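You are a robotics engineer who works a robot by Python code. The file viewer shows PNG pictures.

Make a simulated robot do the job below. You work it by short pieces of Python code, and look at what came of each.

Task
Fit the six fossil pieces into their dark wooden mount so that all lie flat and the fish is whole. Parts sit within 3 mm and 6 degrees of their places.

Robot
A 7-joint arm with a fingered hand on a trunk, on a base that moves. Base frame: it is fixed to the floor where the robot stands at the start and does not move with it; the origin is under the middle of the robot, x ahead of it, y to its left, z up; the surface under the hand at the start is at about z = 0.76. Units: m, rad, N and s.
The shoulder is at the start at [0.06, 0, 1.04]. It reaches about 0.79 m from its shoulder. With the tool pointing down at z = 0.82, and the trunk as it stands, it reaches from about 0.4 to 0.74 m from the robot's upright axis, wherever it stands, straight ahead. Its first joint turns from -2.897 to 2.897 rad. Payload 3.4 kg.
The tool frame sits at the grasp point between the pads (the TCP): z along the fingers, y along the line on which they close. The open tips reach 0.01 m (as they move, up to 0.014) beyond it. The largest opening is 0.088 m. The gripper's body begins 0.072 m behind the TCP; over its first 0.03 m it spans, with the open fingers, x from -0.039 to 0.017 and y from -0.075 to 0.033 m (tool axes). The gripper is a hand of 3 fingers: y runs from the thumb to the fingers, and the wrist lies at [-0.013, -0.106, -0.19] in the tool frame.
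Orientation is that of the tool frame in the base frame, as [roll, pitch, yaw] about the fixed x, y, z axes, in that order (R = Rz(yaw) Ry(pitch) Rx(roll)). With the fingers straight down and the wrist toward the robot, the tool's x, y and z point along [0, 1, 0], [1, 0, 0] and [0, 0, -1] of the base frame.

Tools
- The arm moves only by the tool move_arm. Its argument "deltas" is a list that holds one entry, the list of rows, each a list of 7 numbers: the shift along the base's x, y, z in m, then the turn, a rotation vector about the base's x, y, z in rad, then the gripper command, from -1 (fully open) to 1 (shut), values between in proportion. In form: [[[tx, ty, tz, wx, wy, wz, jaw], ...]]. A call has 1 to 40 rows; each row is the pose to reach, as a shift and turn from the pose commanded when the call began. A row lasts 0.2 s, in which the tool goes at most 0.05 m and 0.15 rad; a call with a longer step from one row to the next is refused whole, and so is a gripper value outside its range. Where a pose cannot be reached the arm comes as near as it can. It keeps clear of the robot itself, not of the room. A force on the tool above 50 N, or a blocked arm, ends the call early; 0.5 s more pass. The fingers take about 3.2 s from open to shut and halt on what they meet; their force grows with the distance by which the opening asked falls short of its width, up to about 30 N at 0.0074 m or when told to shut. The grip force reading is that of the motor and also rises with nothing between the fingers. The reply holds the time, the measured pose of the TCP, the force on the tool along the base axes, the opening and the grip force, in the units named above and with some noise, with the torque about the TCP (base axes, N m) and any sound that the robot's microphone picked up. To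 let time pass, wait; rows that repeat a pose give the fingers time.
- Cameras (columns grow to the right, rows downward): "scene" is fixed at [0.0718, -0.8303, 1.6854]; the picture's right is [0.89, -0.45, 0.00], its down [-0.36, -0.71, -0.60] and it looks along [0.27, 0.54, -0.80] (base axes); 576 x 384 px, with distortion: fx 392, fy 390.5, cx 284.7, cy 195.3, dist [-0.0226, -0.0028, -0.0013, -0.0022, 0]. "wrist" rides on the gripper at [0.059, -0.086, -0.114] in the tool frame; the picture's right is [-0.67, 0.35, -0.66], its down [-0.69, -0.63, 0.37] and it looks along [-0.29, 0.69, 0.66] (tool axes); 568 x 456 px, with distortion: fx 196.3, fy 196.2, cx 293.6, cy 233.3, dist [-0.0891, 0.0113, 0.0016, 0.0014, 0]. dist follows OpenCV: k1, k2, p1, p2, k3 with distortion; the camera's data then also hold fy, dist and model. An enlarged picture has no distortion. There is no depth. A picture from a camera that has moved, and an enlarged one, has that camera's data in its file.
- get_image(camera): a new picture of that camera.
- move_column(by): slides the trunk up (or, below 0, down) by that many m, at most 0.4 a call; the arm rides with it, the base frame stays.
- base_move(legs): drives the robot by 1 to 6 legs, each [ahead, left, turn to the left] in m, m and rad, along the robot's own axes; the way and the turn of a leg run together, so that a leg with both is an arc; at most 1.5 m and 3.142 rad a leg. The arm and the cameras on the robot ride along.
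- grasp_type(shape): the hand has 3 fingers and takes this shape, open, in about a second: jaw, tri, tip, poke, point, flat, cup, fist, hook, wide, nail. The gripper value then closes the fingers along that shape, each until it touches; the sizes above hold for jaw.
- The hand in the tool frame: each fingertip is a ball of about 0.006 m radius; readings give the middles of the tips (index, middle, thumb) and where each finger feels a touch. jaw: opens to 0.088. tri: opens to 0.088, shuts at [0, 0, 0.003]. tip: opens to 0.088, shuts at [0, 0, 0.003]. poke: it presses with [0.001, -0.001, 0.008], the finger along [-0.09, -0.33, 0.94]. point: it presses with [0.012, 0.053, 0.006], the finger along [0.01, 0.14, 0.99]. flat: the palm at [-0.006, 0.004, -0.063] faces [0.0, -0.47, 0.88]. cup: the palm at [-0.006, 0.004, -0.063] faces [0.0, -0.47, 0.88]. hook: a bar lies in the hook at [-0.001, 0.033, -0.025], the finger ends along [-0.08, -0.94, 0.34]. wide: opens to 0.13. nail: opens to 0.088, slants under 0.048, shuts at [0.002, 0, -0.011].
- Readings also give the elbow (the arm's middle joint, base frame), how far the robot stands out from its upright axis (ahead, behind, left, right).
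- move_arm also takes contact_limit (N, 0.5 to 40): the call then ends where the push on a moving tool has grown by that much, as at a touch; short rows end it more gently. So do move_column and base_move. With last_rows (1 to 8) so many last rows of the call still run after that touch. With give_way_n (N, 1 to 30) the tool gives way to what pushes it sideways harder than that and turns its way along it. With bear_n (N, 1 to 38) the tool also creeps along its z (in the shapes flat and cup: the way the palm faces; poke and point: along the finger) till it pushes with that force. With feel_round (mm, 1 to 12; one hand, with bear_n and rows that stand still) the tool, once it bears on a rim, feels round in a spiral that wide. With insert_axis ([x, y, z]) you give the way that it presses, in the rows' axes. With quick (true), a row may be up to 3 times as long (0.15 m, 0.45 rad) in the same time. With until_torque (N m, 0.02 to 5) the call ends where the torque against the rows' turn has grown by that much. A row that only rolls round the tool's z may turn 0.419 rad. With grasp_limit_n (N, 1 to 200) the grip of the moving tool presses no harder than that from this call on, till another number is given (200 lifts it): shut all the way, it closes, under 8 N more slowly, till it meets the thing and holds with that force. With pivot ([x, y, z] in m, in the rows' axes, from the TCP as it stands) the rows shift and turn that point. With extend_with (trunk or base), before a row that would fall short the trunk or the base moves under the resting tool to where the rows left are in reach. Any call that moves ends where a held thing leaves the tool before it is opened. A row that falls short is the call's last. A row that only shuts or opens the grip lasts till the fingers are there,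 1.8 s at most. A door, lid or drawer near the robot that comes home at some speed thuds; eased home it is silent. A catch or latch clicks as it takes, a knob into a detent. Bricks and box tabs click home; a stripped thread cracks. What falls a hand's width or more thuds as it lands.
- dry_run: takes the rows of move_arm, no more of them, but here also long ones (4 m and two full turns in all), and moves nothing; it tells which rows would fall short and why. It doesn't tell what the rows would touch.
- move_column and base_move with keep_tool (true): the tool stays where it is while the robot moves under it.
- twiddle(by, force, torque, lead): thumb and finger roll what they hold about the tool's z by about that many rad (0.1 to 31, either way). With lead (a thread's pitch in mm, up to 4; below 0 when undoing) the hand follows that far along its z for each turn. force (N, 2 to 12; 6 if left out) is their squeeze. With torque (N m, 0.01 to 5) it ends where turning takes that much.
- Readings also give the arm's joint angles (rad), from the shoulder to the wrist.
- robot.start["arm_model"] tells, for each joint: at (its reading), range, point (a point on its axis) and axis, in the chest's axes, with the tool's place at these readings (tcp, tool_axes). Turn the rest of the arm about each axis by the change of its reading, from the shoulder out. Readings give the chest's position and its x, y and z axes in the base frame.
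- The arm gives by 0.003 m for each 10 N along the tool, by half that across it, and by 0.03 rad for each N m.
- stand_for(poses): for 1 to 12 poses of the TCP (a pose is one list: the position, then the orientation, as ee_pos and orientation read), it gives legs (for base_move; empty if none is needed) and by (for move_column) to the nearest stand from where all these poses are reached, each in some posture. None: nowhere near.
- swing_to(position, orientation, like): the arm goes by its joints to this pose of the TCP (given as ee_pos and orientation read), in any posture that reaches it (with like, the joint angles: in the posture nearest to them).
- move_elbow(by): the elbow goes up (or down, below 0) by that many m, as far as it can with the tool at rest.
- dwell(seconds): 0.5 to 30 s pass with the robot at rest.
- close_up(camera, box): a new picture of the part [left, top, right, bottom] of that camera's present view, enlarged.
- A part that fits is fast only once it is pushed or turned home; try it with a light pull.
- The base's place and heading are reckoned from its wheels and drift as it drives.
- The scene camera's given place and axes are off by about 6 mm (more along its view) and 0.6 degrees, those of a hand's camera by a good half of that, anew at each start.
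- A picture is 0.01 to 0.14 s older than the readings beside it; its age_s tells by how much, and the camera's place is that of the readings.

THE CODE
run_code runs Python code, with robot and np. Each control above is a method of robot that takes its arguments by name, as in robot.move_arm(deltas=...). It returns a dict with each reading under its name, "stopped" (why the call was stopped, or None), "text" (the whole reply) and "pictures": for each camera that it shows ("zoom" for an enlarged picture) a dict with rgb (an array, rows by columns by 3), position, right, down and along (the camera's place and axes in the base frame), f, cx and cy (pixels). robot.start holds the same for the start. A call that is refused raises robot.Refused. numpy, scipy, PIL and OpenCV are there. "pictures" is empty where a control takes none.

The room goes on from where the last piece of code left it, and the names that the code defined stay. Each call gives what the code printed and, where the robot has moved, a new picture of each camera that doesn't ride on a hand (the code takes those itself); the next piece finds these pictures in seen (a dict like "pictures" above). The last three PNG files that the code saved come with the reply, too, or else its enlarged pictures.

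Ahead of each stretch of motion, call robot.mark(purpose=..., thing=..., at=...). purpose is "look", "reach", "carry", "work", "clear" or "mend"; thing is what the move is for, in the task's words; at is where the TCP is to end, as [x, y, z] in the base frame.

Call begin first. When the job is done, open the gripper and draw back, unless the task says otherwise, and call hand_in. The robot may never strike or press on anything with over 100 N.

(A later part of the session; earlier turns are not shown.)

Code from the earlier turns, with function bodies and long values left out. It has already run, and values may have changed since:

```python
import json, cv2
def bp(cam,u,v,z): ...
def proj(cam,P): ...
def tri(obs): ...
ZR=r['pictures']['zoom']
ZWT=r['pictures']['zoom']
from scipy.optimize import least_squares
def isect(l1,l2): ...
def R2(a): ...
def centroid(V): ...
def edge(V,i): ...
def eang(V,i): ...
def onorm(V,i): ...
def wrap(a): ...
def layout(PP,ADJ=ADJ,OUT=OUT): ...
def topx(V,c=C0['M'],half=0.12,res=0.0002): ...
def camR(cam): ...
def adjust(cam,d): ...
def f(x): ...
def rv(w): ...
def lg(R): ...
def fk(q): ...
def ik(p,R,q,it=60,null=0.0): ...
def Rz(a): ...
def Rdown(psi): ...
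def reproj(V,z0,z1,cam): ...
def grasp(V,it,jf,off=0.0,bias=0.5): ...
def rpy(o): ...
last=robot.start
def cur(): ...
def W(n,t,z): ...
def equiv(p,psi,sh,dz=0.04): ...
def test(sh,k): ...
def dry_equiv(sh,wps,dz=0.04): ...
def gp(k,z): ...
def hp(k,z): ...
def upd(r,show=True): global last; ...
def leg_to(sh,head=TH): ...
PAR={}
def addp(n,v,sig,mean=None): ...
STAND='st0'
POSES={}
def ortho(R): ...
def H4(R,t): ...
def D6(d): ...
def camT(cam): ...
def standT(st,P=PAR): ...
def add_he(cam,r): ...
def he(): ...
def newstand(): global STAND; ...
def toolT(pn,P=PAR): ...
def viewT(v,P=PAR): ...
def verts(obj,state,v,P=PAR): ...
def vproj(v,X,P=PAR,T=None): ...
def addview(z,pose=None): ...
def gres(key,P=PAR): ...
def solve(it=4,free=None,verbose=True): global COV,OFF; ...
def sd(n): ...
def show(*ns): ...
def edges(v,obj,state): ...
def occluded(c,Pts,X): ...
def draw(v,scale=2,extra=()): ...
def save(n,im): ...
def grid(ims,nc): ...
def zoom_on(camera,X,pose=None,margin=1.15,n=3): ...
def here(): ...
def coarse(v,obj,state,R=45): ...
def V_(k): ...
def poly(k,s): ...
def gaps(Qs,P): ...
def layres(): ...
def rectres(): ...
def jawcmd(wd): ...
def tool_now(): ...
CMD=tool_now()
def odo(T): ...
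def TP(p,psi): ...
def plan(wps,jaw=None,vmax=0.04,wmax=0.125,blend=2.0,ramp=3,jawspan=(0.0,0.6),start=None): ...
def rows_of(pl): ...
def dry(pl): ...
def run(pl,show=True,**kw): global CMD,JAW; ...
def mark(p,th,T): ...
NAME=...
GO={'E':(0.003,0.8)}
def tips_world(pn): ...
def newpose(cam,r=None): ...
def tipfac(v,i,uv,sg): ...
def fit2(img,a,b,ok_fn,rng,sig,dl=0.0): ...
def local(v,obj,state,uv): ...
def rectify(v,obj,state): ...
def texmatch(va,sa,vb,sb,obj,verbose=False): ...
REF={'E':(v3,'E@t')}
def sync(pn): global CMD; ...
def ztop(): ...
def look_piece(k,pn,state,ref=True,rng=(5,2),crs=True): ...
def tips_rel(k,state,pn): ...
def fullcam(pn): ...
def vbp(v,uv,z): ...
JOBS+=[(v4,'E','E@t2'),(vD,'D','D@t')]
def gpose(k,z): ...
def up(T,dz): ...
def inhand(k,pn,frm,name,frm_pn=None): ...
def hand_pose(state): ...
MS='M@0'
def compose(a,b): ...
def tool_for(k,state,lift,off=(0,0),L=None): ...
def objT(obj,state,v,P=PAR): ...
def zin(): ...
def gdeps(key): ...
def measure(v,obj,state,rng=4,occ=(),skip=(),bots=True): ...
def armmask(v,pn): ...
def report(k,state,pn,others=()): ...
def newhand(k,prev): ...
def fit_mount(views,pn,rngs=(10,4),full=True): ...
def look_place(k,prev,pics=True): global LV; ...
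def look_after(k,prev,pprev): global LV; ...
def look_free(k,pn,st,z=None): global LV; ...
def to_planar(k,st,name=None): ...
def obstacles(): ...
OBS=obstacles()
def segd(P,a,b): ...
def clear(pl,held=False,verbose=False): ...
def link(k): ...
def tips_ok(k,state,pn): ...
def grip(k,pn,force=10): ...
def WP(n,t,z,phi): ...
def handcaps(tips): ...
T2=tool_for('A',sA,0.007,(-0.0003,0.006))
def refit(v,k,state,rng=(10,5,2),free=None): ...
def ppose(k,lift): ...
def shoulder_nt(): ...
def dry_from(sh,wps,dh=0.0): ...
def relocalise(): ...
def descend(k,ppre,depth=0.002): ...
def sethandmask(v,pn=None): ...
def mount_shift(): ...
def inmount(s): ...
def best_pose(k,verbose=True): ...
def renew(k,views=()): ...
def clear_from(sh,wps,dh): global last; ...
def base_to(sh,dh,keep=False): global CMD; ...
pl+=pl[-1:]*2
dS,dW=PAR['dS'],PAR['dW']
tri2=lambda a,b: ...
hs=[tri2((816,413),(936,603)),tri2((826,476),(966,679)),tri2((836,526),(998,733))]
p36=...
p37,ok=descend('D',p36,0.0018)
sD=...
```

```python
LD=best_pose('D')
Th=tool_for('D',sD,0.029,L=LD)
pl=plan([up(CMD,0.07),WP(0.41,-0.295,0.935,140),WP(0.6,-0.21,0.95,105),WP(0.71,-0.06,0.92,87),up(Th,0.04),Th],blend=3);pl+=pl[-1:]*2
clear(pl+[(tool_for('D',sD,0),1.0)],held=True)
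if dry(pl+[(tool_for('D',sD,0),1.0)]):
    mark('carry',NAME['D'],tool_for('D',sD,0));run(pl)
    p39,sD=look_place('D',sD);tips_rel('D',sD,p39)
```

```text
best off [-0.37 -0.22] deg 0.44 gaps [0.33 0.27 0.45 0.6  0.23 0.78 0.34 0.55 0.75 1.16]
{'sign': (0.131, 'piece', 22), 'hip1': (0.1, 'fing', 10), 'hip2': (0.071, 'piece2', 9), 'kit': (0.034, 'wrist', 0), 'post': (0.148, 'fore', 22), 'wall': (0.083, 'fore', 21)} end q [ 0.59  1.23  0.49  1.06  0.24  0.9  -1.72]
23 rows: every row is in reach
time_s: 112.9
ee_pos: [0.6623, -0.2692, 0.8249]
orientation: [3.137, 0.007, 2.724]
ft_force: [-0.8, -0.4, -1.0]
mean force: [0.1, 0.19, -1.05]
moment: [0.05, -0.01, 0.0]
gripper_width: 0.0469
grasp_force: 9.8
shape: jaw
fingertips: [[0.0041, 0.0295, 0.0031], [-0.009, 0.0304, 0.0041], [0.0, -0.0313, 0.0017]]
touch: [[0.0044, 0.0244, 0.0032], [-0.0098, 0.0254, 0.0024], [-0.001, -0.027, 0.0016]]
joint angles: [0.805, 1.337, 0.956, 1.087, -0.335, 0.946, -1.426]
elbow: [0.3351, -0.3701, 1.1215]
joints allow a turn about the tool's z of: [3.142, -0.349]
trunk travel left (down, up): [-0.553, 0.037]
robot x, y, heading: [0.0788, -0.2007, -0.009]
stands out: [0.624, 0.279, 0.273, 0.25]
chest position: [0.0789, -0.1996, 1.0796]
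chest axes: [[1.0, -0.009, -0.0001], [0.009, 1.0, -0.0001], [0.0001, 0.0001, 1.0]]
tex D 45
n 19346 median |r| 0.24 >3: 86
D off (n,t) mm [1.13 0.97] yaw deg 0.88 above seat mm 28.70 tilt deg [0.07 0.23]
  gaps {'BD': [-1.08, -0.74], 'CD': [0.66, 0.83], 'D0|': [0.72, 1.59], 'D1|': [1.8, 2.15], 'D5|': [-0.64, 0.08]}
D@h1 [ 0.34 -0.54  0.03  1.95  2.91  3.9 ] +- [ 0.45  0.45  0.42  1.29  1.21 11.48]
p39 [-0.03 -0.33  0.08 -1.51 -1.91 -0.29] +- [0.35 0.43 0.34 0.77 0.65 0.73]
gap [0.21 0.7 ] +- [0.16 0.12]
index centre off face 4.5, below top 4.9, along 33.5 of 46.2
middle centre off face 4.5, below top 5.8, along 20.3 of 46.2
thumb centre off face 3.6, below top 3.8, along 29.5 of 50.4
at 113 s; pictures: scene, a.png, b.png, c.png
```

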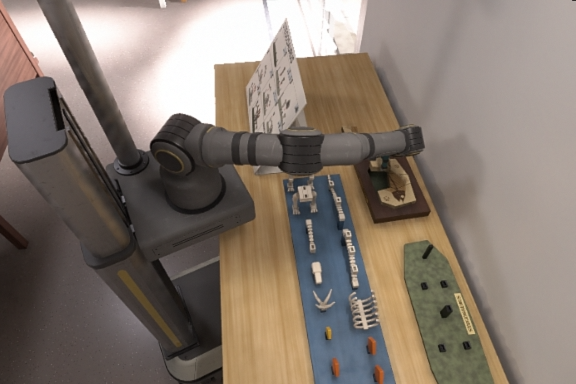

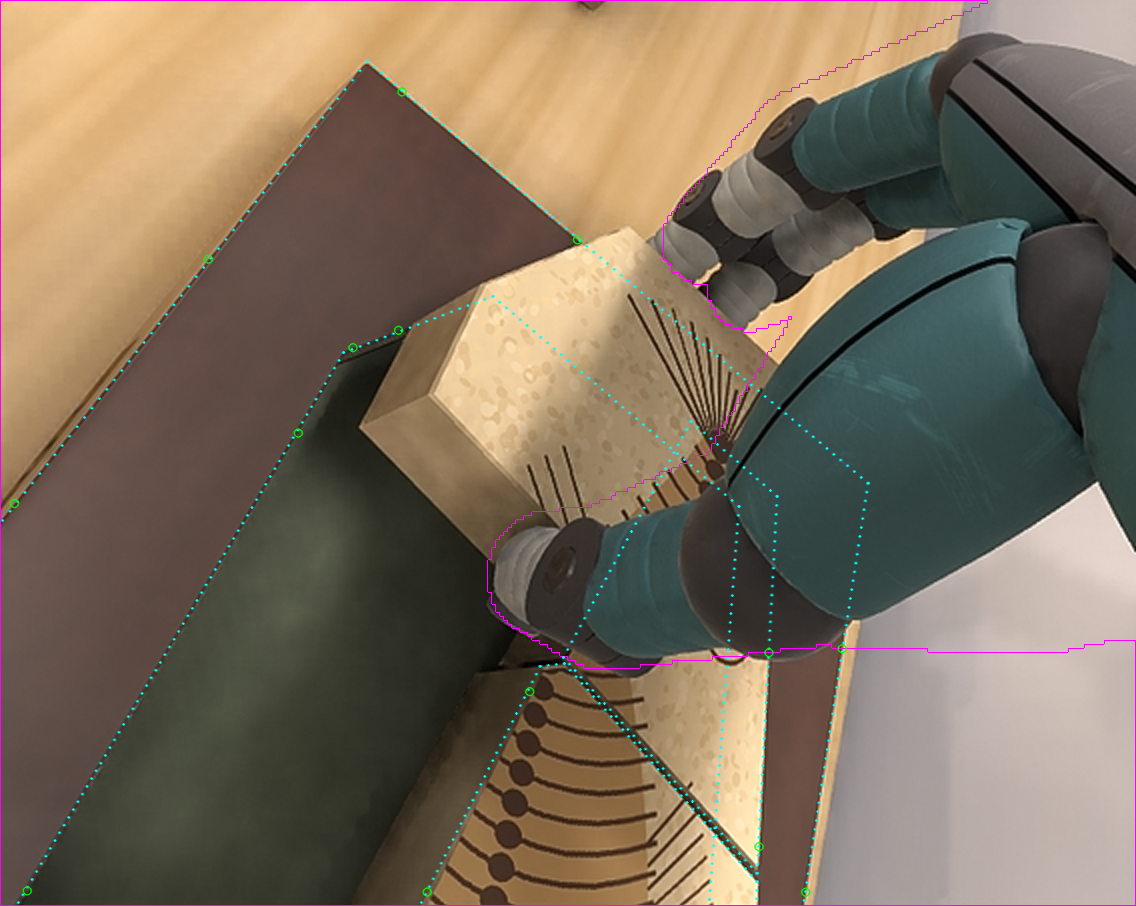

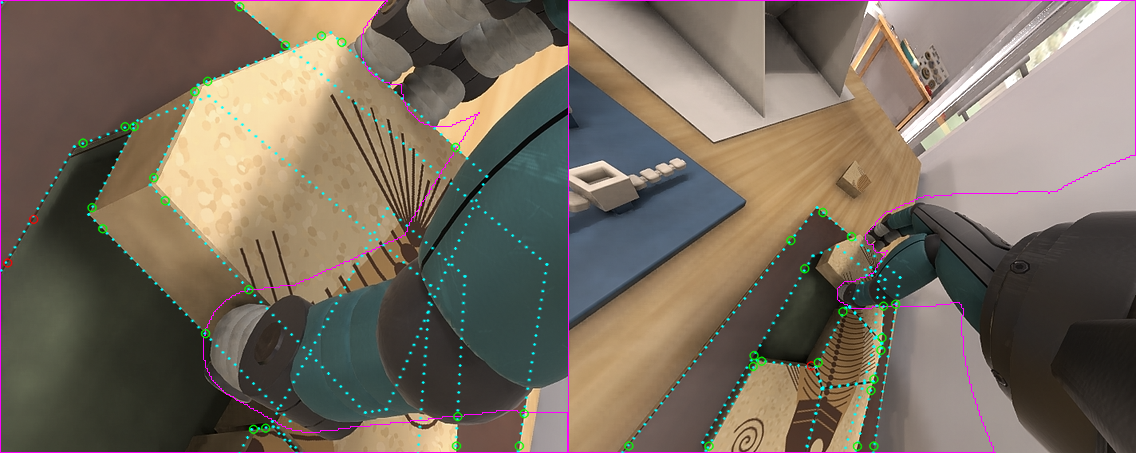

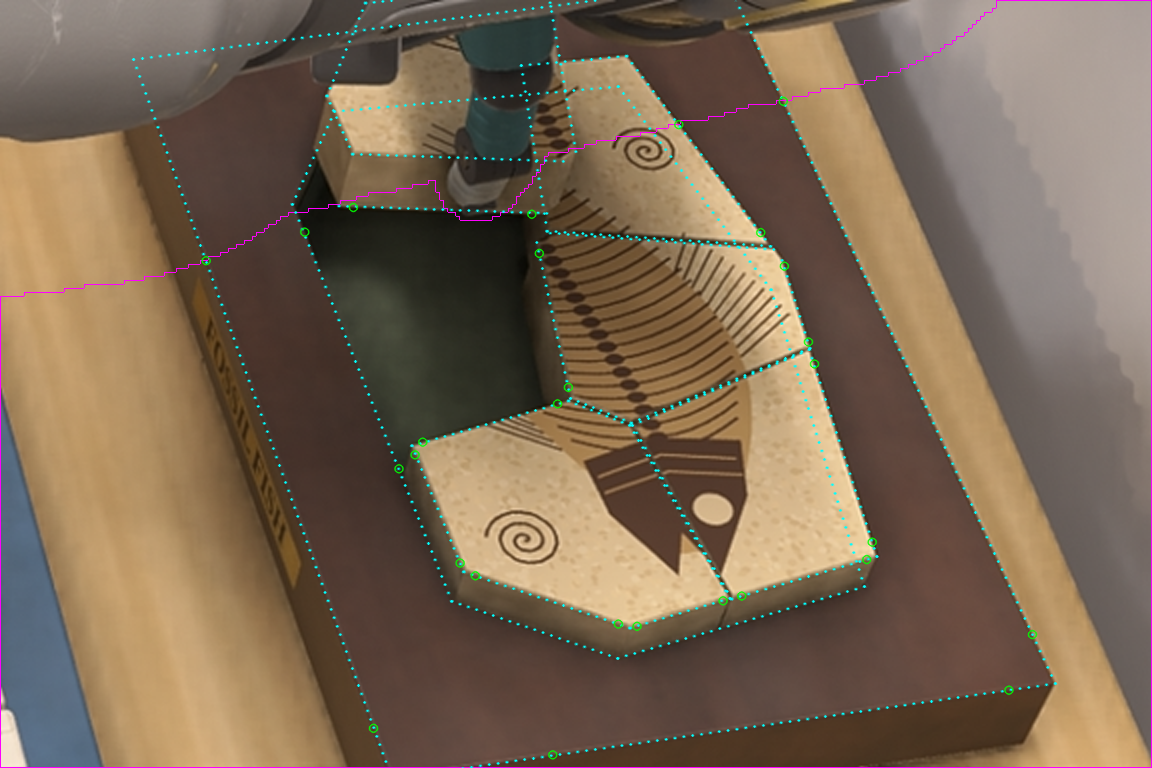

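```python
sync(p39);LD=best_pose('D')
pl=plan([tool_for('D',sD,0.0228,L=LD)],vmax=0.003,ramp=1);pl+=pl[-1:]*2
run(pl,contact_limit=2.5)
p40,sD=look_place('D',sD,pics=False);save('c',draw(LV[3],1.5))
```

```text
aim error mm/mrad [ 1.66  0.81 -0.3 ] [-5.3 -0.3  3.8]
best off [-0.32 -0.24] deg 0.46 gaps [0.31 0.26 0.45 0.59 0.22 0.85 0.32 0.53 0.71 1.1 ]
time_s: 114.3
ee_pos: [0.6608, -0.2718, 0.8215]
orientation: [3.128, 0.006, 2.714]
ft_force: [0.5, 0.7, -0.9]
mean force: [-0.14, -0.04, -1.13]
moment: [-0.03, -0.04, -0.02]
gripper_width: 0.0469
grasp_force: 9.6
shape: jaw
fingertips: [[0.0041, 0.0295, 0.0031], [-0.009, 0.0304, 0.0041], [0.0, -0.0313, 0.0017]]
touch: [[0.0037, 0.025, 0.0028], [-0.0109, 0.0263, 0.0026], [-0.001, -0.0269, 0.0025]]
joint angles: [0.822, 1.344, 0.956, 1.107, -0.332, 0.927, -1.433]
elbow: [0.3345, -0.3738, 1.1195]
joints allow a turn about the tool's z of: [3.316, -0.349]
trunk travel left (down, up): [-0.553, 0.037]
robot x, y, heading: [0.0788, -0.2007, -0.009]
stands out: [0.621, 0.279, 0.273, 0.25]
chest position: [0.0789, -0.1996, 1.0796]
chest axes: [[1.0, -0.009, -0.0001], [0.009, 1.0, 0.0], [0.0001, 0.0, 1.0]]
tex D 45
n 20376 median |r| 0.24 >3: 86
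D off (n,t) mm [-0.65 -1.92] yaw deg 0.33 above seat mm 23.81 tilt deg [ 0.03 -0.27]
  gaps {'BD': [0.47, 0.28], 'CD': [-0.71, -0.58], 'D0|': [0.8, 1.37], 'D1|': [-0.17, 0.0], 'D5|': [2.34, 2.61]}
D@h2 [-0.03 -0.03  0.02 -0.06 -0.01 -0.03] +- [ 0.45  0.45  0.42  1.29  1.21 11.4 ]
p40 [-0.6  -0.41 -0.58 -1.7  -1.85 -0.89] +- [0.3  0.36 0.3  0.73 0.61 0.68]
gap [0.25 0.67] +- [0.16 0.12]
at 114 s; pictures: scene, c.png
```

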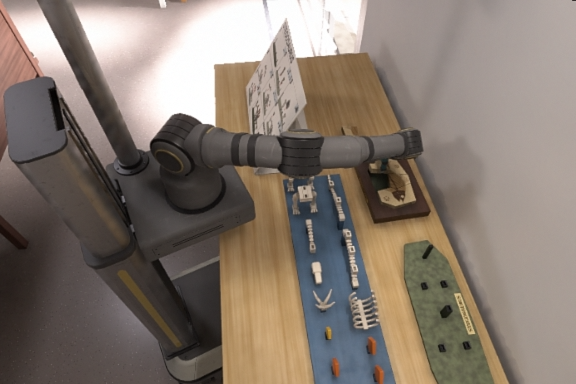

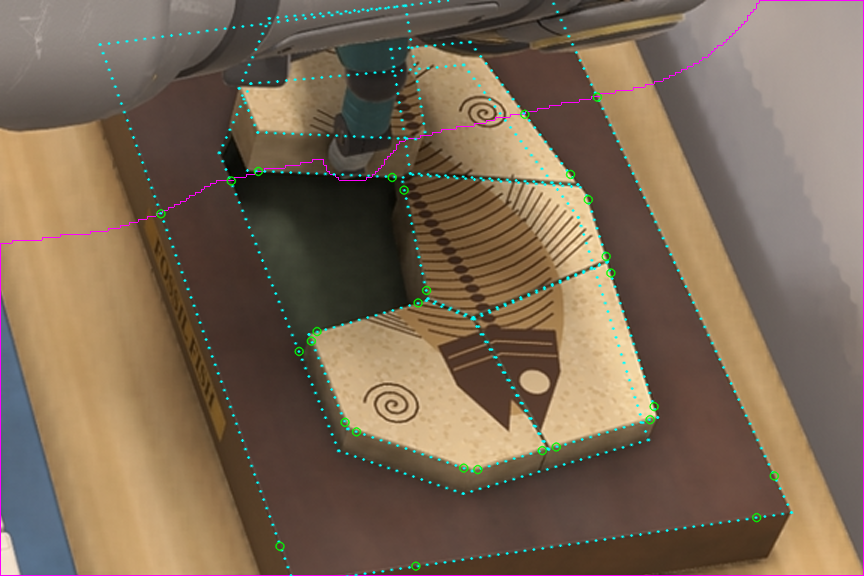

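```python
def shift_to(k,state,pn,lift,L,gain=0.7):
    To=objT(k,state,dict(pose=pn));s=compose(PAR[MS],L);d=np.r_[gain*(s[:2]-To[:2,3]),zin()+lift-To[2,3]];print('shift',d*1e3)
    T=CMD.copy();T[:3,3]+=d;return T
T=shift_to('D',sD,p40,0.016,LD)
pl=[(up(T,0.007),1.0)]+plan([T],vmax=0.0025,ramp=1,start=up(T,0.007));pl+=pl[-1:]*2
run(pl,contact_limit=3)
p41,sD=look_place('D',sD,pics=False);save('c',draw(LV[3],1.5))
```

```text
shift [ 0.624   1.0064 -7.8144]
time_s: 115.9
ee_pos: [0.6616, -0.2703, 0.8142]
orientation: [3.129, 0.008, 2.716]
ft_force: [0.0, -0.2, 0.4]
mean force: [0.05, 0.0, -1.07]
moment: [0.02, -0.01, -0.02]
gripper_width: 0.0469
grasp_force: 9.8
shape: jaw
fingertips: [[0.0041, 0.0295, 0.0031], [-0.009, 0.0304, 0.0041], [0.0, -0.0313, 0.0017]]
touch: [[0.0049, 0.0244, 0.0024], [-0.0098, 0.0257, 0.0027], [-0.0005, -0.0265, 0.0018]]
joint angles: [0.813, 1.36, 0.949, 1.096, -0.333, 0.92, -1.44]
elbow: [0.3325, -0.3711, 1.1156]
joints allow a turn about the tool's z of: [3.142, -0.349]
trunk travel left (down, up): [-0.553, 0.037]
robot x, y, heading: [0.0788, -0.2007, -0.009]
stands out: [0.622, 0.279, 0.273, 0.25]
chest position: [0.0789, -0.1996, 1.0796]
chest axes: [[1.0, -0.009, -0.0001], [0.009, 1.0, 0.0], [0.0001, 0.0, 1.0]]
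tex D 44
n 21356 median |r| 0.24 >3: 92
D off (n,t) mm [-0.54 -0.71] yaw deg 0.38 above seat mm 16.25 tilt deg [-0.01 -0.29]
  gaps {'BD': [0.53, 0.38], 'CD': [0.27, 0.4], 'D0|': [0.23, 0.83], 'D1|': [-0.02, 0.17], 'D5|': [1.06, 1.38]}
D@h3 [-0.02 -0.01  0.02 -0.11  0.1   0.04] +- [ 0.45  0.44  0.42  1.29  1.22 11.32]
p41 [-0.14 -0.41  0.26 -2.25 -2.01  0.29] +- [0.27 0.32 0.27 0.7  0.6  0.67]
gap [0.27 0.64] +- [0.16 0.12]
at 116 s; pictures: scene, c.png
```

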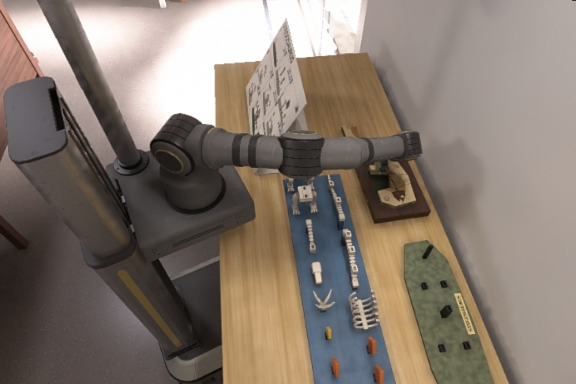

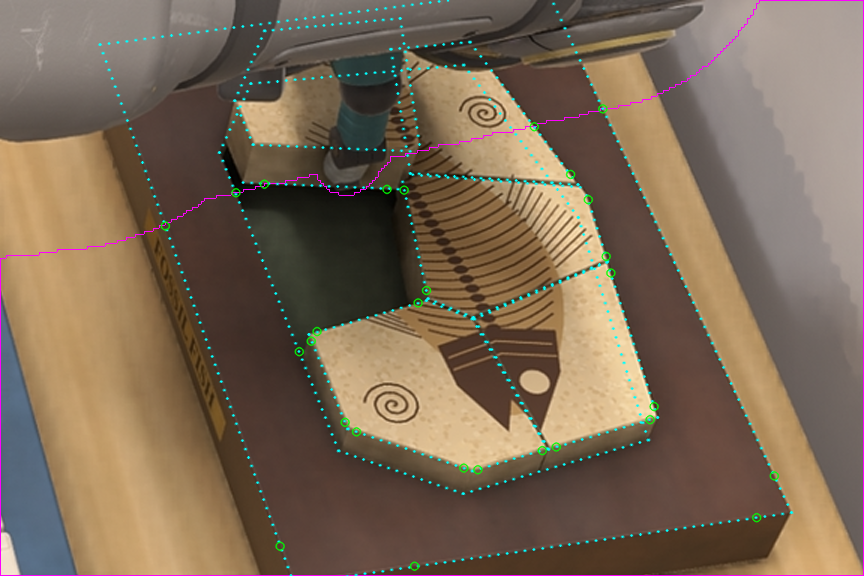

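```python
def sh_(T,n,t,z): T=T.copy();T[:3,3]+=W(n,t,z)*1e-3;return T
pl=plan([sh_(CMD,0.55,0.25,-4),sh_(CMD,0.6,0.35,-10),sh_(CMD,0.7,0.9,-15.6)],vmax=0.003,ramp=1,blend=0.5);pl+=pl[-1:]*2
run(pl,contact_limit=3.5)
renew('B');renew('C')
p42,sD=look_place('D',sD,pics=False);save('a',draw(LV[2],1.5));save('c',draw(LV[3],1.5))
```

```text
time_s: 117.9
ee_pos: [0.6621, -0.27, 0.798]
orientation: [3.129, 0.008, 2.714]
ft_force: [-1.2, -0.8, -0.4]
mean force: [-0.42, -0.46, -0.98]
moment: [-0.01, -0.03, -0.02]
gripper_width: 0.0473
grasp_force: 10.5
shape: jaw
fingertips: [[0.0041, 0.0295, 0.0031], [-0.009, 0.0304, 0.0041], [0.0, -0.0313, 0.0017]]
touch: [[0.0038, 0.0248, 0.0027], [-0.01, 0.0261, 0.0033], [0.0001, -0.0265, 0.0023]]
joint angles: [0.798, 1.396, 0.939, 1.07, -0.339, 0.906, -1.456]
elbow: [0.3391, -0.3696, 1.1067]
joints allow a turn about the tool's z of: [3.142, -0.349]
trunk travel left (down, up): [-0.553, 0.037]
robot x, y, heading: [0.0788, -0.2008, -0.009]
stands out: [0.623, 0.279, 0.273, 0.25]
chest position: [0.0788, -0.1997, 1.0796]
chest axes: [[1.0, -0.0091, -0.0001], [0.0091, 1.0, 0.0], [0.0001, 0.0, 1.0]]
tex D 43
n 22268 median |r| 0.24 >3: 92
D off (n,t) mm [-0.25  0.32] yaw deg -0.19 above seat mm 0.60 tilt deg [-0.85 -0.38]
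  gaps {'BD': [0.72, -0.21], 'CD': [0.88, 0.96], 'D0|': [0.29, 0.55], 'D1|': [0.59, 0.6], 'D5|': [0.27, 0.13]}
D@h4 [ -0.34  -0.16  -0.04  -3.16 -13.95  -8.26] +- [ 0.45  0.44  0.42  1.33  1.28 11.24]
p42 [ 0.23  0.9  -0.23 -0.61 -0.04  0.7 ] +- [0.25 0.29 0.25 0.7  0.62 0.67]
gap [0.3  0.62] +- [0.16 0.12]
at 118 s; pictures: scene, a.png, c.png
```

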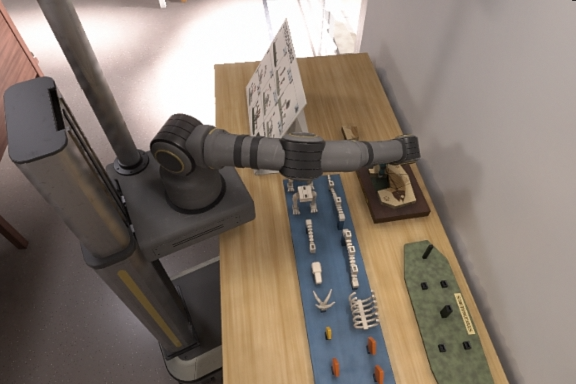

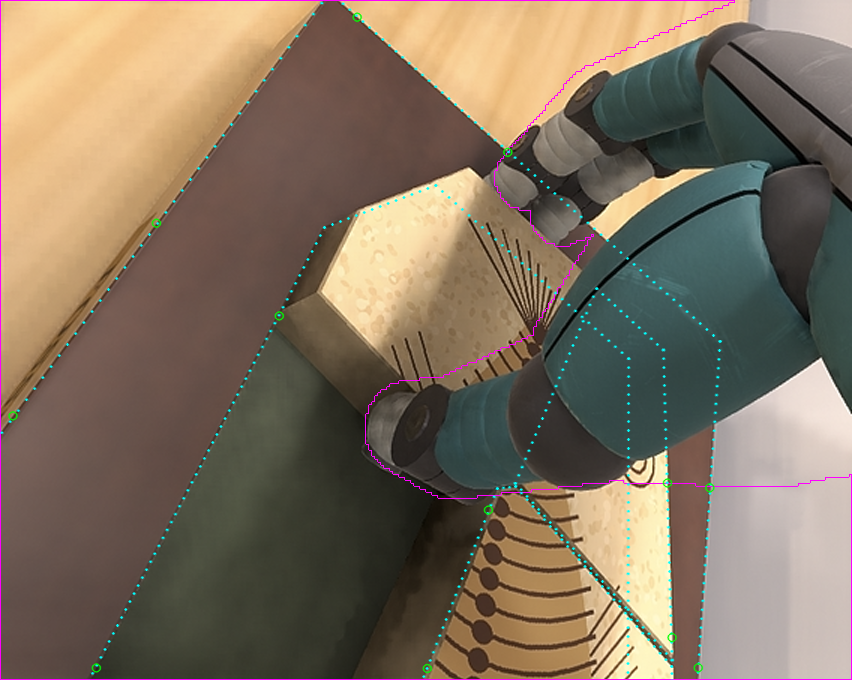

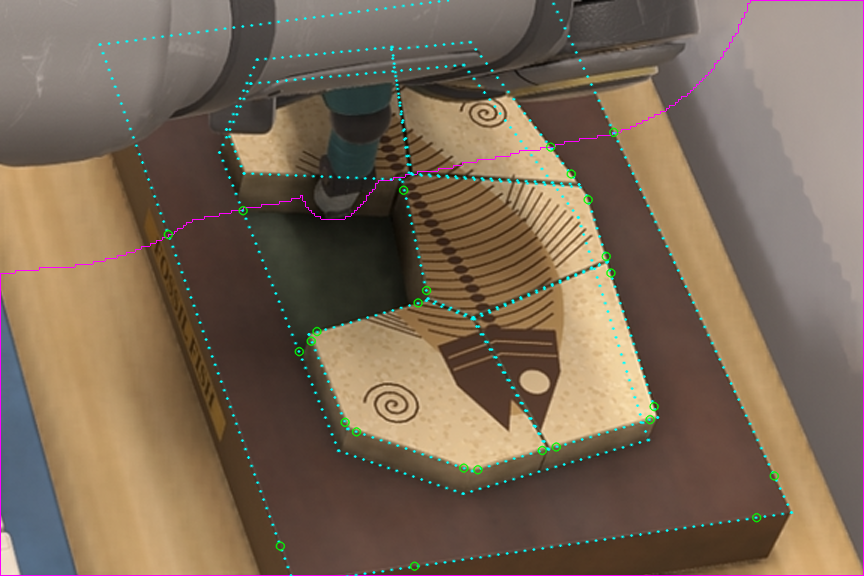

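```python
run([(up(CMD,-0.0007),1.0)]*3,show=False);print(last['mean force'])
Tu=up(CMD,0.085);mark('clear',NAME['D'],Tu)
run([(CMD,jawcmd(0.066))],show=False)
pl=plan([Tu],vmax=0.03,ramp=2);pl+=pl[-1:];run(pl)
p43,fD=look_after('D',sD,p42);look_free('D',p43,fD,zin());show('gap')
```

```text
[-0.28, -0.54, -0.4]
time_s: 121.7
ee_pos: [0.6633, -0.2686, 0.8823]
orientation: [3.13, 0.007, 2.714]
ft_force: [0.1, -0.4, 0.1]
moment: [0.01, -0.02, 0.0]
gripper_width: 0.0663
grasp_force: 0.0
shape: jaw
fingertips: [[0.0054, 0.0392, 0.0025], [-0.0085, 0.0393, 0.003], [-0.0001, -0.0402, 0.0029]]
joint angles: [0.848, 1.232, 1.018, 1.134, -0.326, 1.005, -1.358]
elbow: [0.3228, -0.3741, 1.1505]
joints allow a turn about the tool's z of: [3.316, -0.524]
trunk travel left (down, up): [-0.553, 0.037]
robot x, y, heading: [0.0788, -0.2007, -0.009]
stands out: [0.624, 0.279, 0.273, 0.25]
chest position: [0.0788, -0.1996, 1.0797]
chest axes: [[1.0, -0.009, 0.0], [0.009, 1.0, -0.0001], [0.0, 0.0001, 1.0]]
tex D 71
n 23664 median |r| 0.24 >3: 99
D off (n,t) mm [-0.21  0.25] yaw deg 0.09 above seat mm 0.03 tilt deg [-0.02  0.03]
  gaps {'BD': [0.83, 0.12], 'CD': [0.83, 0.94], 'D0|': [0.12, 0.55], 'D1|': [0.32, 0.43], 'D5|': [0.33, 0.42]}
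gap [0.3  0.62] +- [0.16 0.12]
at 122 s; pictures: scene, a.png, b.png, c.png
```

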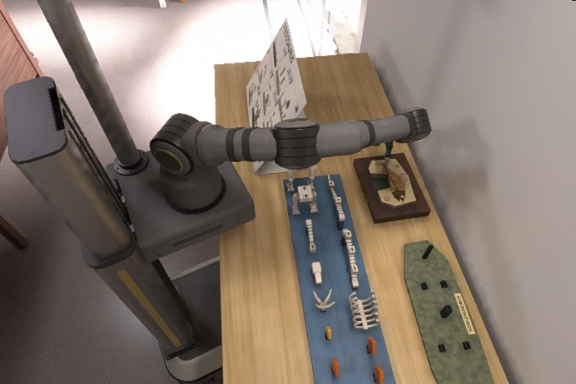

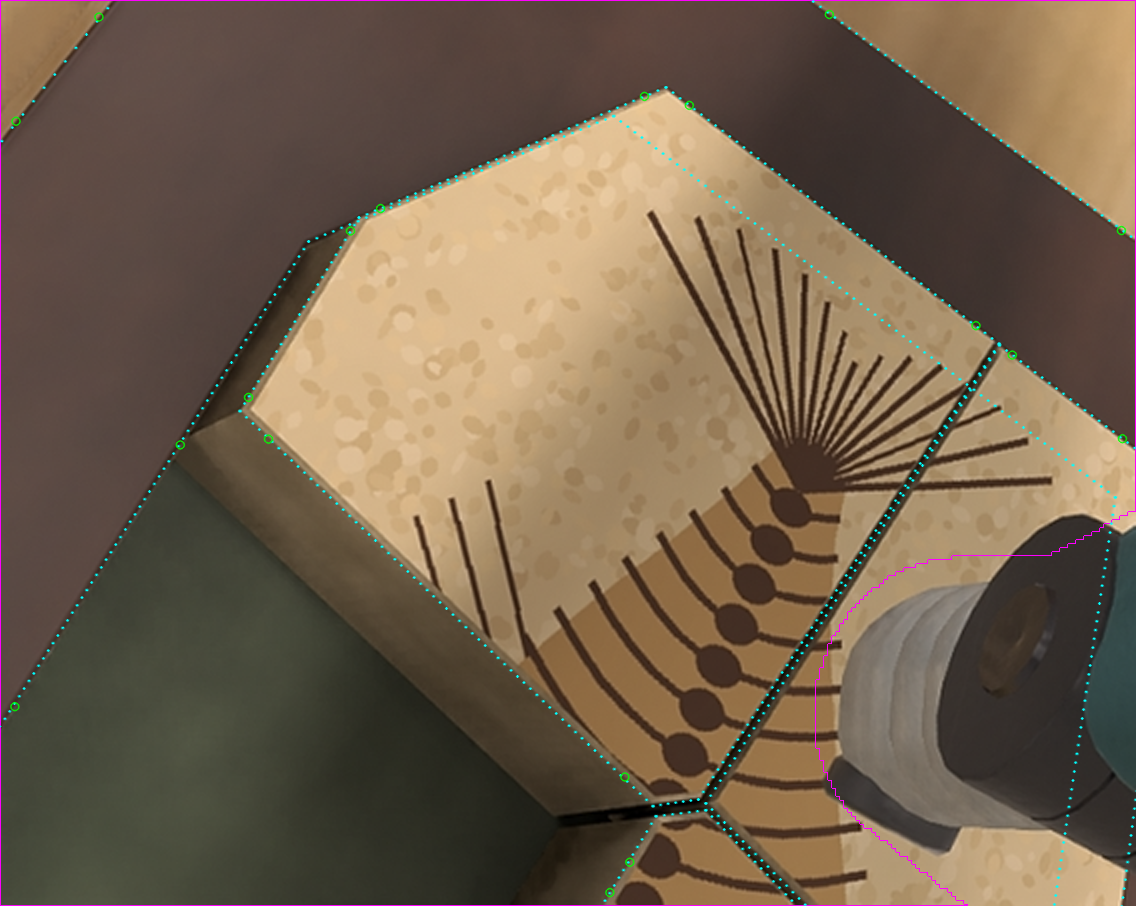

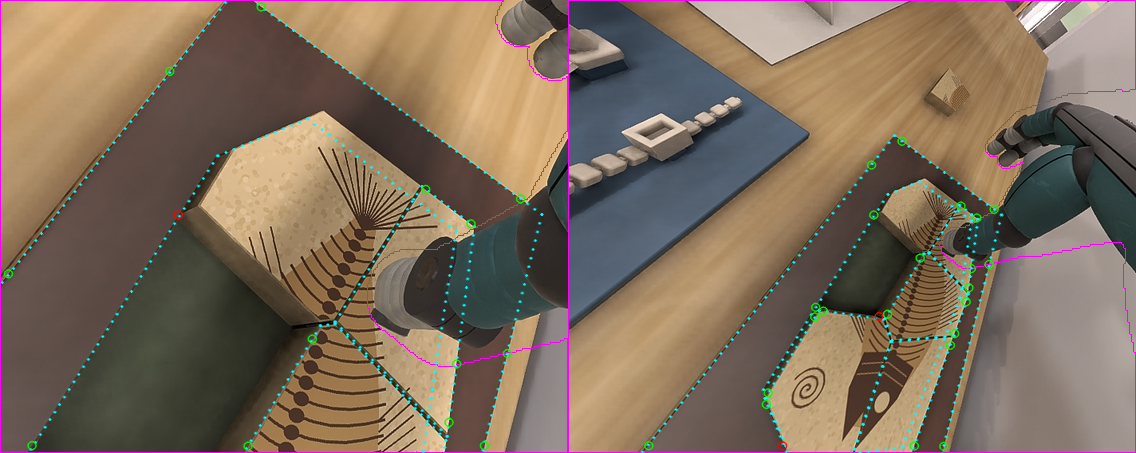

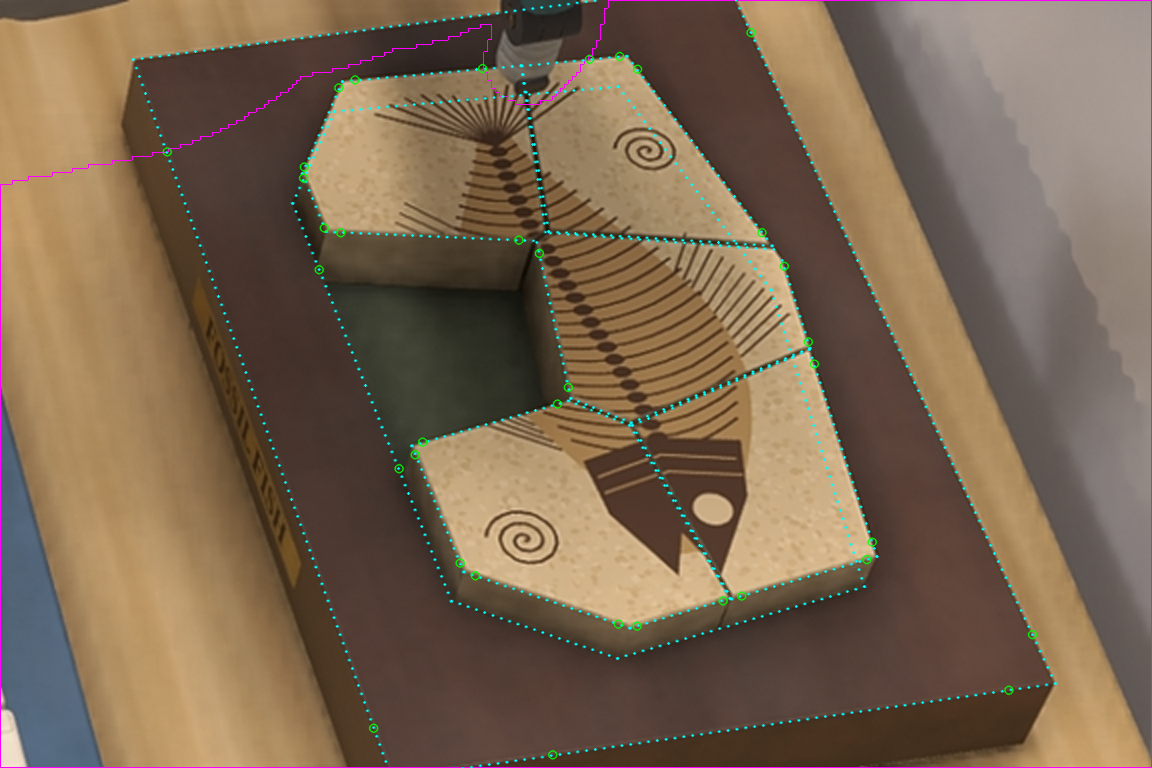

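```python
to_planar('D',fD);sync(p43)
vf=zoom_on('wrist',verts('F','F@t',None),p43);print(coarse(vf,'F','F@t',R=20))
for rg in (5,2): measure(vf,'F','F@t',rng=rg);solve(it=2,verbose=False)
JOBS.append((vf,'F','F@t'));save('a',draw(vf,1.5))
LF=best_pose('F')
T,wd=gpose('F',0.779);Ch=H4(ortho(np.array(last['chest axes']).T),last['chest position']);Tc=np.linalg.inv(Ch)@T;A=standT(STAND)@Ch
q=np.array(last['joint angles'])
for q3 in (1.3,1.0,0.7,0.4,0.1,-0.2):
    def r_(q): p,R,_,_=fk(q);return np.r_[p-Tc[:3,3],0.3*lg(R@Tc[:3,:3].T),q[2]-q3]
    q=least_squares(r_,q).x;pts=fk(q)[2]@A[:3,:3].T+A[:3,3]
    print(q.round(2),'axis distance to sign',[round(segd(OBS['sign'],pts[i],pts[j]),3) for i,j in ((1,3),(3,4),(4,5),(5,6))],'hip',round(segd(OBS['hip1'],pts[4],pts[5]),3))
z=robot.close_up(camera='scene',box=[230,70,450,200])['pictures']['zoom'];pts=fk(np.array(last['joint angles']))[2]@A[:3,:3].T+A[:3,3];c=adjust(z,PAR['dS']);im=cv2.resize(z['rgb'],None,fx=2,fy=2)
for p in [pts[3],pts[4],(pts[4]+pts[5])/2,pts[5]]: cv2.circle(im,tuple((proj(c,p)[0]*2).astype(int)),int(2*z['f']*0.04/((p-c['position'])@c['along'])),(0,255,255),1)
save('b',im)
```

```text
n 23664 median |r| 0.24 >3: 93
aim error mm/mrad [-0.5  -1.65  1.43] [ 6.1 -1.6 -1.7]
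[1. 0.]
best off [-0.04 -0.08] deg 0.07 gaps [0.69 0.83 0.67 0.6  0.84 0.57 0.6  0.73]
[ 0.58  1.64  1.3   1.1  -0.99  0.83 -0.93] axis distance to sign [np.float64(0.193), np.float64(0.143), np.float64(0.125), np.float64(0.18)] hip 0.133
[ 0.5   1.46  1.    1.1  -0.54  0.71 -1.11] axis distance to sign [np.float64(0.185), np.float64(0.134), np.float64(0.118), np.float64(0.18)] hip 0.155
[ 0.37  1.32  0.7   1.1  -0.06  0.66 -1.35] axis distance to sign [np.float64(0.176), np.float64(0.123), np.float64(0.108), np.float64(0.18)] hip 0.165
[ 0.22  1.23  0.4   1.1   0.39  0.69 -1.58] axis distance to sign [np.float64(0.165), np.float64(0.11), np.float64(0.098), np.float64(0.18)] hip 0.17
[ 0.05  1.19  0.1   1.1   0.77  0.76 -1.76] axis distance to sign [np.float64(0.155), np.float64(0.097), np.float64(0.086), np.float64(0.18)] hip 0.171
[-0.13  1.19 -0.2   1.1   1.1   0.87 -1.87] axis distance to sign [np.float64(0.146), np.float64(0.083), np.float64(0.074), np.float64(0.18)] hip 0.171
at 122 s; pictures: a.png, b.png
```

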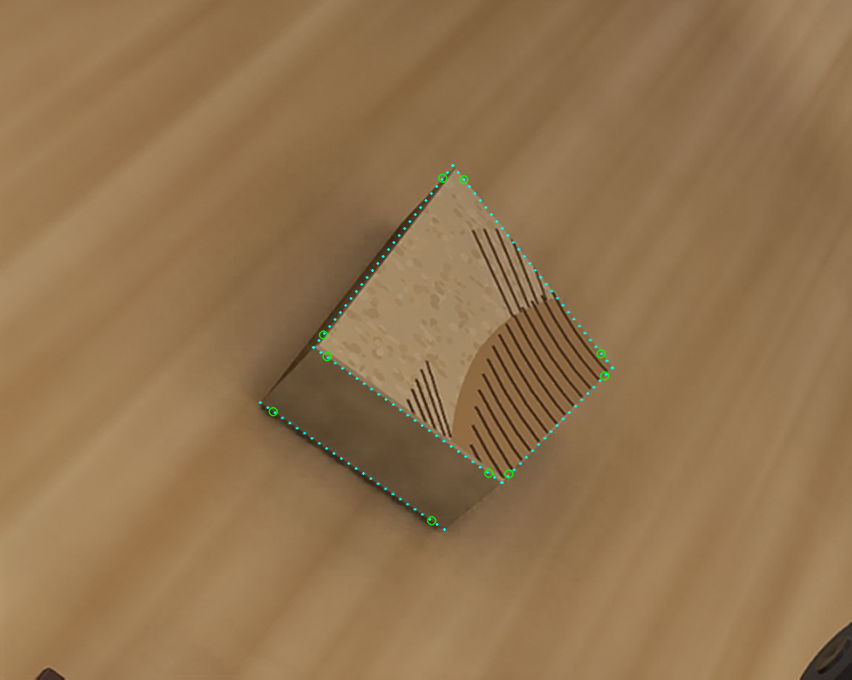

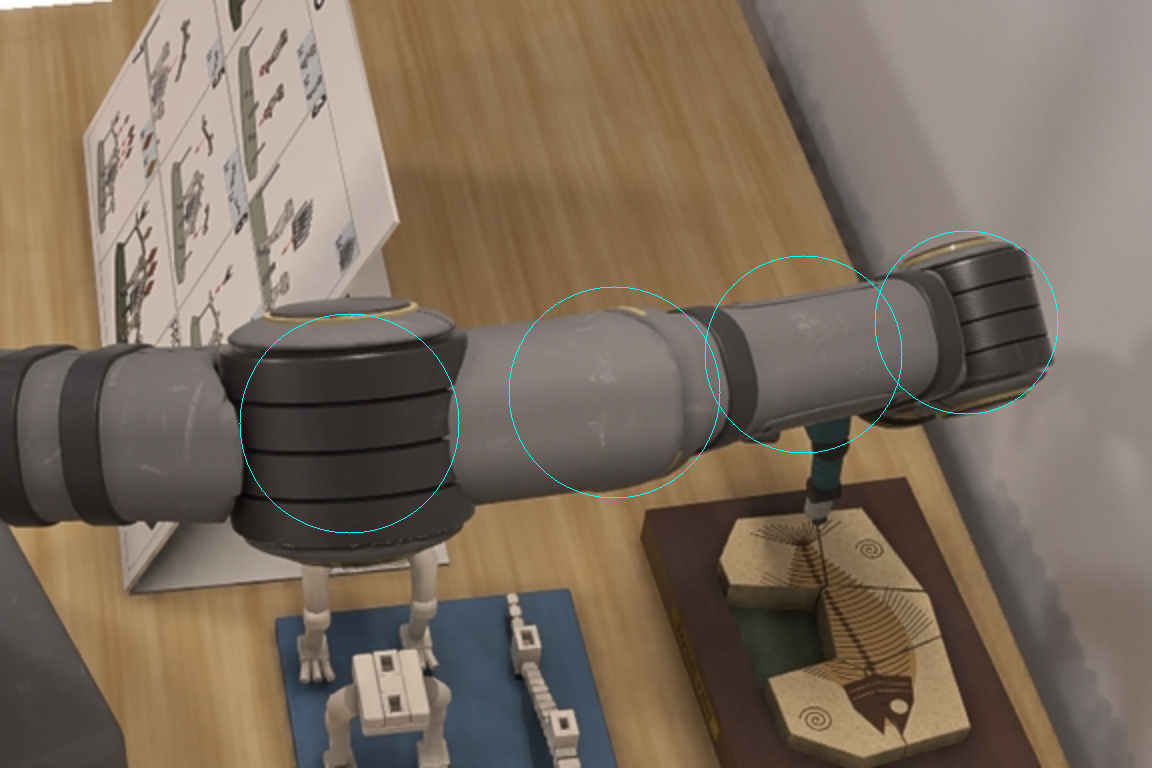

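```python
GO['F']=(0.001,0.6)
T,wd=gpose('F',0.83);print(wd)
pl=plan([up(T,0.035),T],jaw=jawcmd(wd+0.017),blend=2,vmax=0.035);pl+=pl[-1:]*2
clear(pl+[(gpose('F',0.778)[0],0)])
if dry(pl+[(gpose('F',0.778)[0],pl[-1][1])]):
    mark('reach',NAME['F'],gpose('F',0.779)[0]);run(pl)
    p44=here();vf=look_piece('F',p44,'F@t');REF['F']=(vf,'F@t');link('F');show(p44,STAND,'gap');tips_rel('F','F@t',p44)
    save('a',draw(vf));LF=best_pose('F')
```

```text
0.05776540384849756
{'sign': (0.031, 'fore', 12), 'hip1': (0.09, 'cam', 12), 'hip2': (0.137, 'fore', 12), 'kit': (0.063, 'cam', 12), 'post': (0.213, 'wrist', 0), 'wall': (0.085, 'fore', 0)} end q [ 0.35  1.3   0.66  1.11 -0.    0.66 -1.38]
13 rows: every row is in reach
time_s: 124.3
ee_pos: [0.6799, -0.0952, 0.8295]
orientation: [3.142, 0.003, 2.743]
ft_force: [0.2, -0.4, 0.1]
mean force: [0.21, 0.06, -0.28]
moment: [-0.01, -0.02, 0.02]
gripper_width: 0.0738
grasp_force: 0.0
shape: jaw
fingertips: [[0.0055, 0.0432, 0.0023], [-0.0085, 0.0428, 0.0029], [0.0003, -0.0437, 0.0022]]
joint angles: [0.483, 1.276, 0.916, 1.175, -0.354, 0.724, -1.126]
elbow: [0.3772, -0.2962, 1.1343]
joints allow a turn about the tool's z of: [2.618, -0.524]
trunk travel left (down, up): [-0.553, 0.037]
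robot x, y, heading: [0.0788, -0.2007, -0.009]
stands out: [0.639, 0.279, 0.273, 0.25]
chest position: [0.0789, -0.1992, 1.0797]
chest axes: [[1.0, -0.009, -0.0001], [0.009, 1.0, -0.0004], [0.0001, 0.0004, 1.0]]
coarse [7. 1.]
60 63 n 23932 median |r| 0.24 >3: 94
p44 [-0.92  0.05  0.34 -0.57 -0.39  0.63] +- [0.3  0.33 0.24 1.1  1.01 0.78]
st3 [ 2.04 -3.69 -0.72] +- [0.86 0.87 1.52]
gap [0.31 0.62] +- [0.14 0.1 ]
index centre off face 13.3, below top -46.2, along 34.0 of 50.3
middle centre off face 15.0, below top -45.7, along 20.1 of 50.3
thumb centre off face 14.5, below top -46.6, along 14.0 of 41.2
best off [-0.02 -0.09] deg 0.06 gaps [0.66 0.8  0.71 0.6  0.87 0.58 0.59 0.72]
at 124 s; pictures: scene, a.png
```

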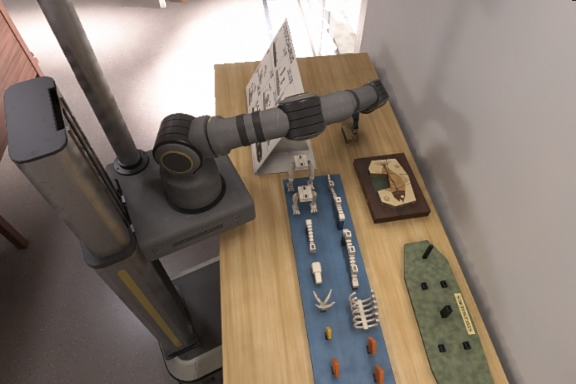

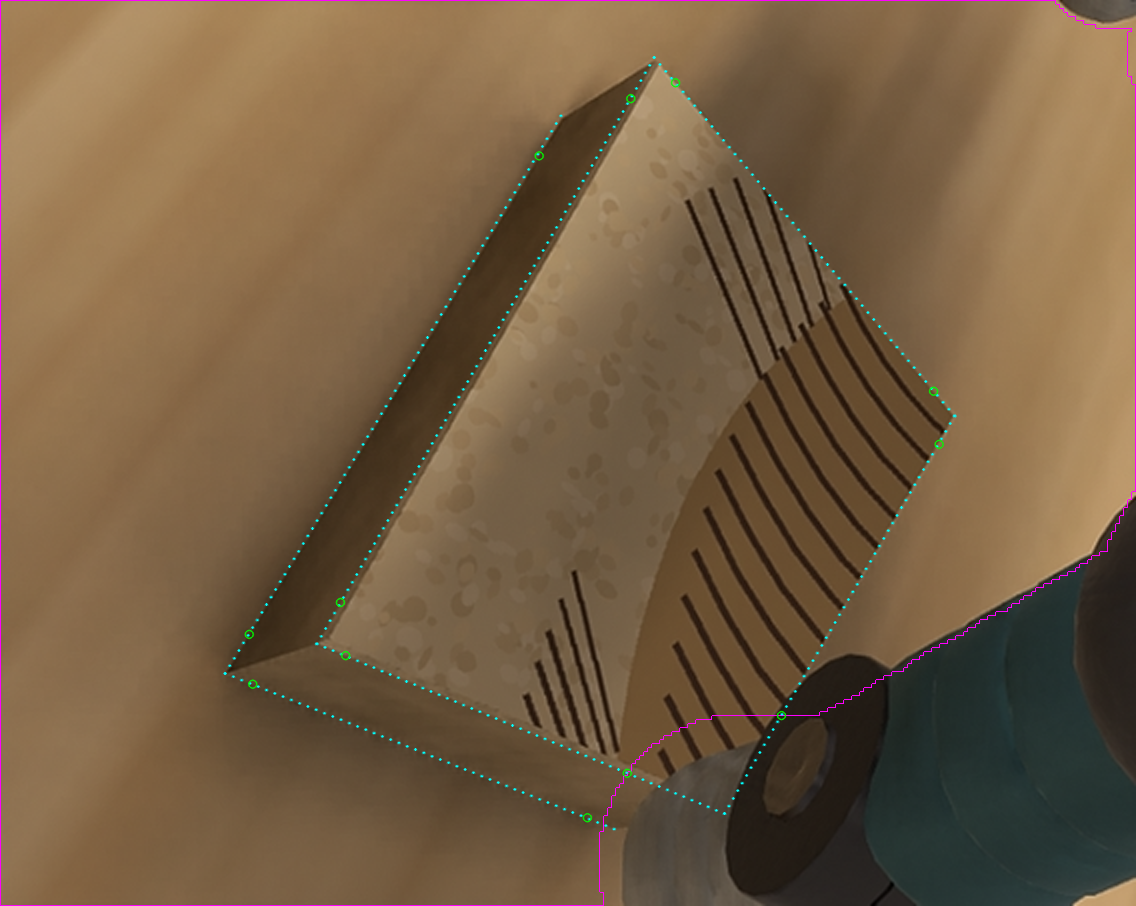

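```python
GO['F']=(0.0,0.6)
p45,ok=descend('F',p44,0.0014)
if ok: p46,sF=grip('F',p45)
```

```text
aim error mm/mrad [ 0.18 -0.18 -0.56] [-4.2 -1.5 -6.4]
tex F 48
index centre off face 13.3, below top 4.2, along 33.7 of 50.3
middle centre off face 15.1, below top 4.8, along 19.8 of 50.3
thumb centre off face 14.7, below top 3.9, along 15.0 of 41.2
time_s: 127.3
ee_pos: [0.6797, -0.0957, 0.7792]
orientation: [3.141, 0.003, 2.752]
ft_force: [-0.9, -0.1, 0.2]
mean force: [0.15, 0.04, 0.09]
moment: [0.01, 0.01, 0.01]
gripper_width: 0.0514
grasp_force: 10.1
shape: jaw
fingertips: [[0.0054, 0.0319, 0.0024], [-0.0094, 0.0318, 0.0033], [0.0001, -0.0329, 0.0021]]
touch: [[0.006, 0.0296, 0.0028], [-0.0092, 0.0258, 0.0035], [0.001, -0.0292, 0.0011]]
joint angles: [0.449, 1.401, 0.89, 1.094, -0.368, 0.688, -1.194]
elbow: [0.3835, -0.2933, 1.1029]
joints allow a turn about the tool's z of: [2.618, -0.349]
trunk travel left (down, up): [-0.553, 0.037]
robot x, y, heading: [0.0788, -0.2007, -0.009]
stands out: [0.638, 0.279, 0.273, 0.25]
chest position: [0.079, -0.1992, 1.0797]
chest axes: [[1.0, -0.0091, -0.0002], [0.0091, 1.0, -0.0004], [0.0002, 0.0004, 1.0]]
tex F 43
F@h0 [-1.19 -0.93  0.09 -2.16  0.79  2.62] +- [0.09 0.06 0.11 1.28 1.14 0.75]
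index centre off face 3.6, below top 4.3, along 31.2 of 50.3
middle centre off face 5.8, below top 5.2, along 16.5 of 50.3
thumb centre off face 3.1, below top 4.0, along 18.6 of 41.2
at 127 s; pictures: scene, a.png, b.png
```

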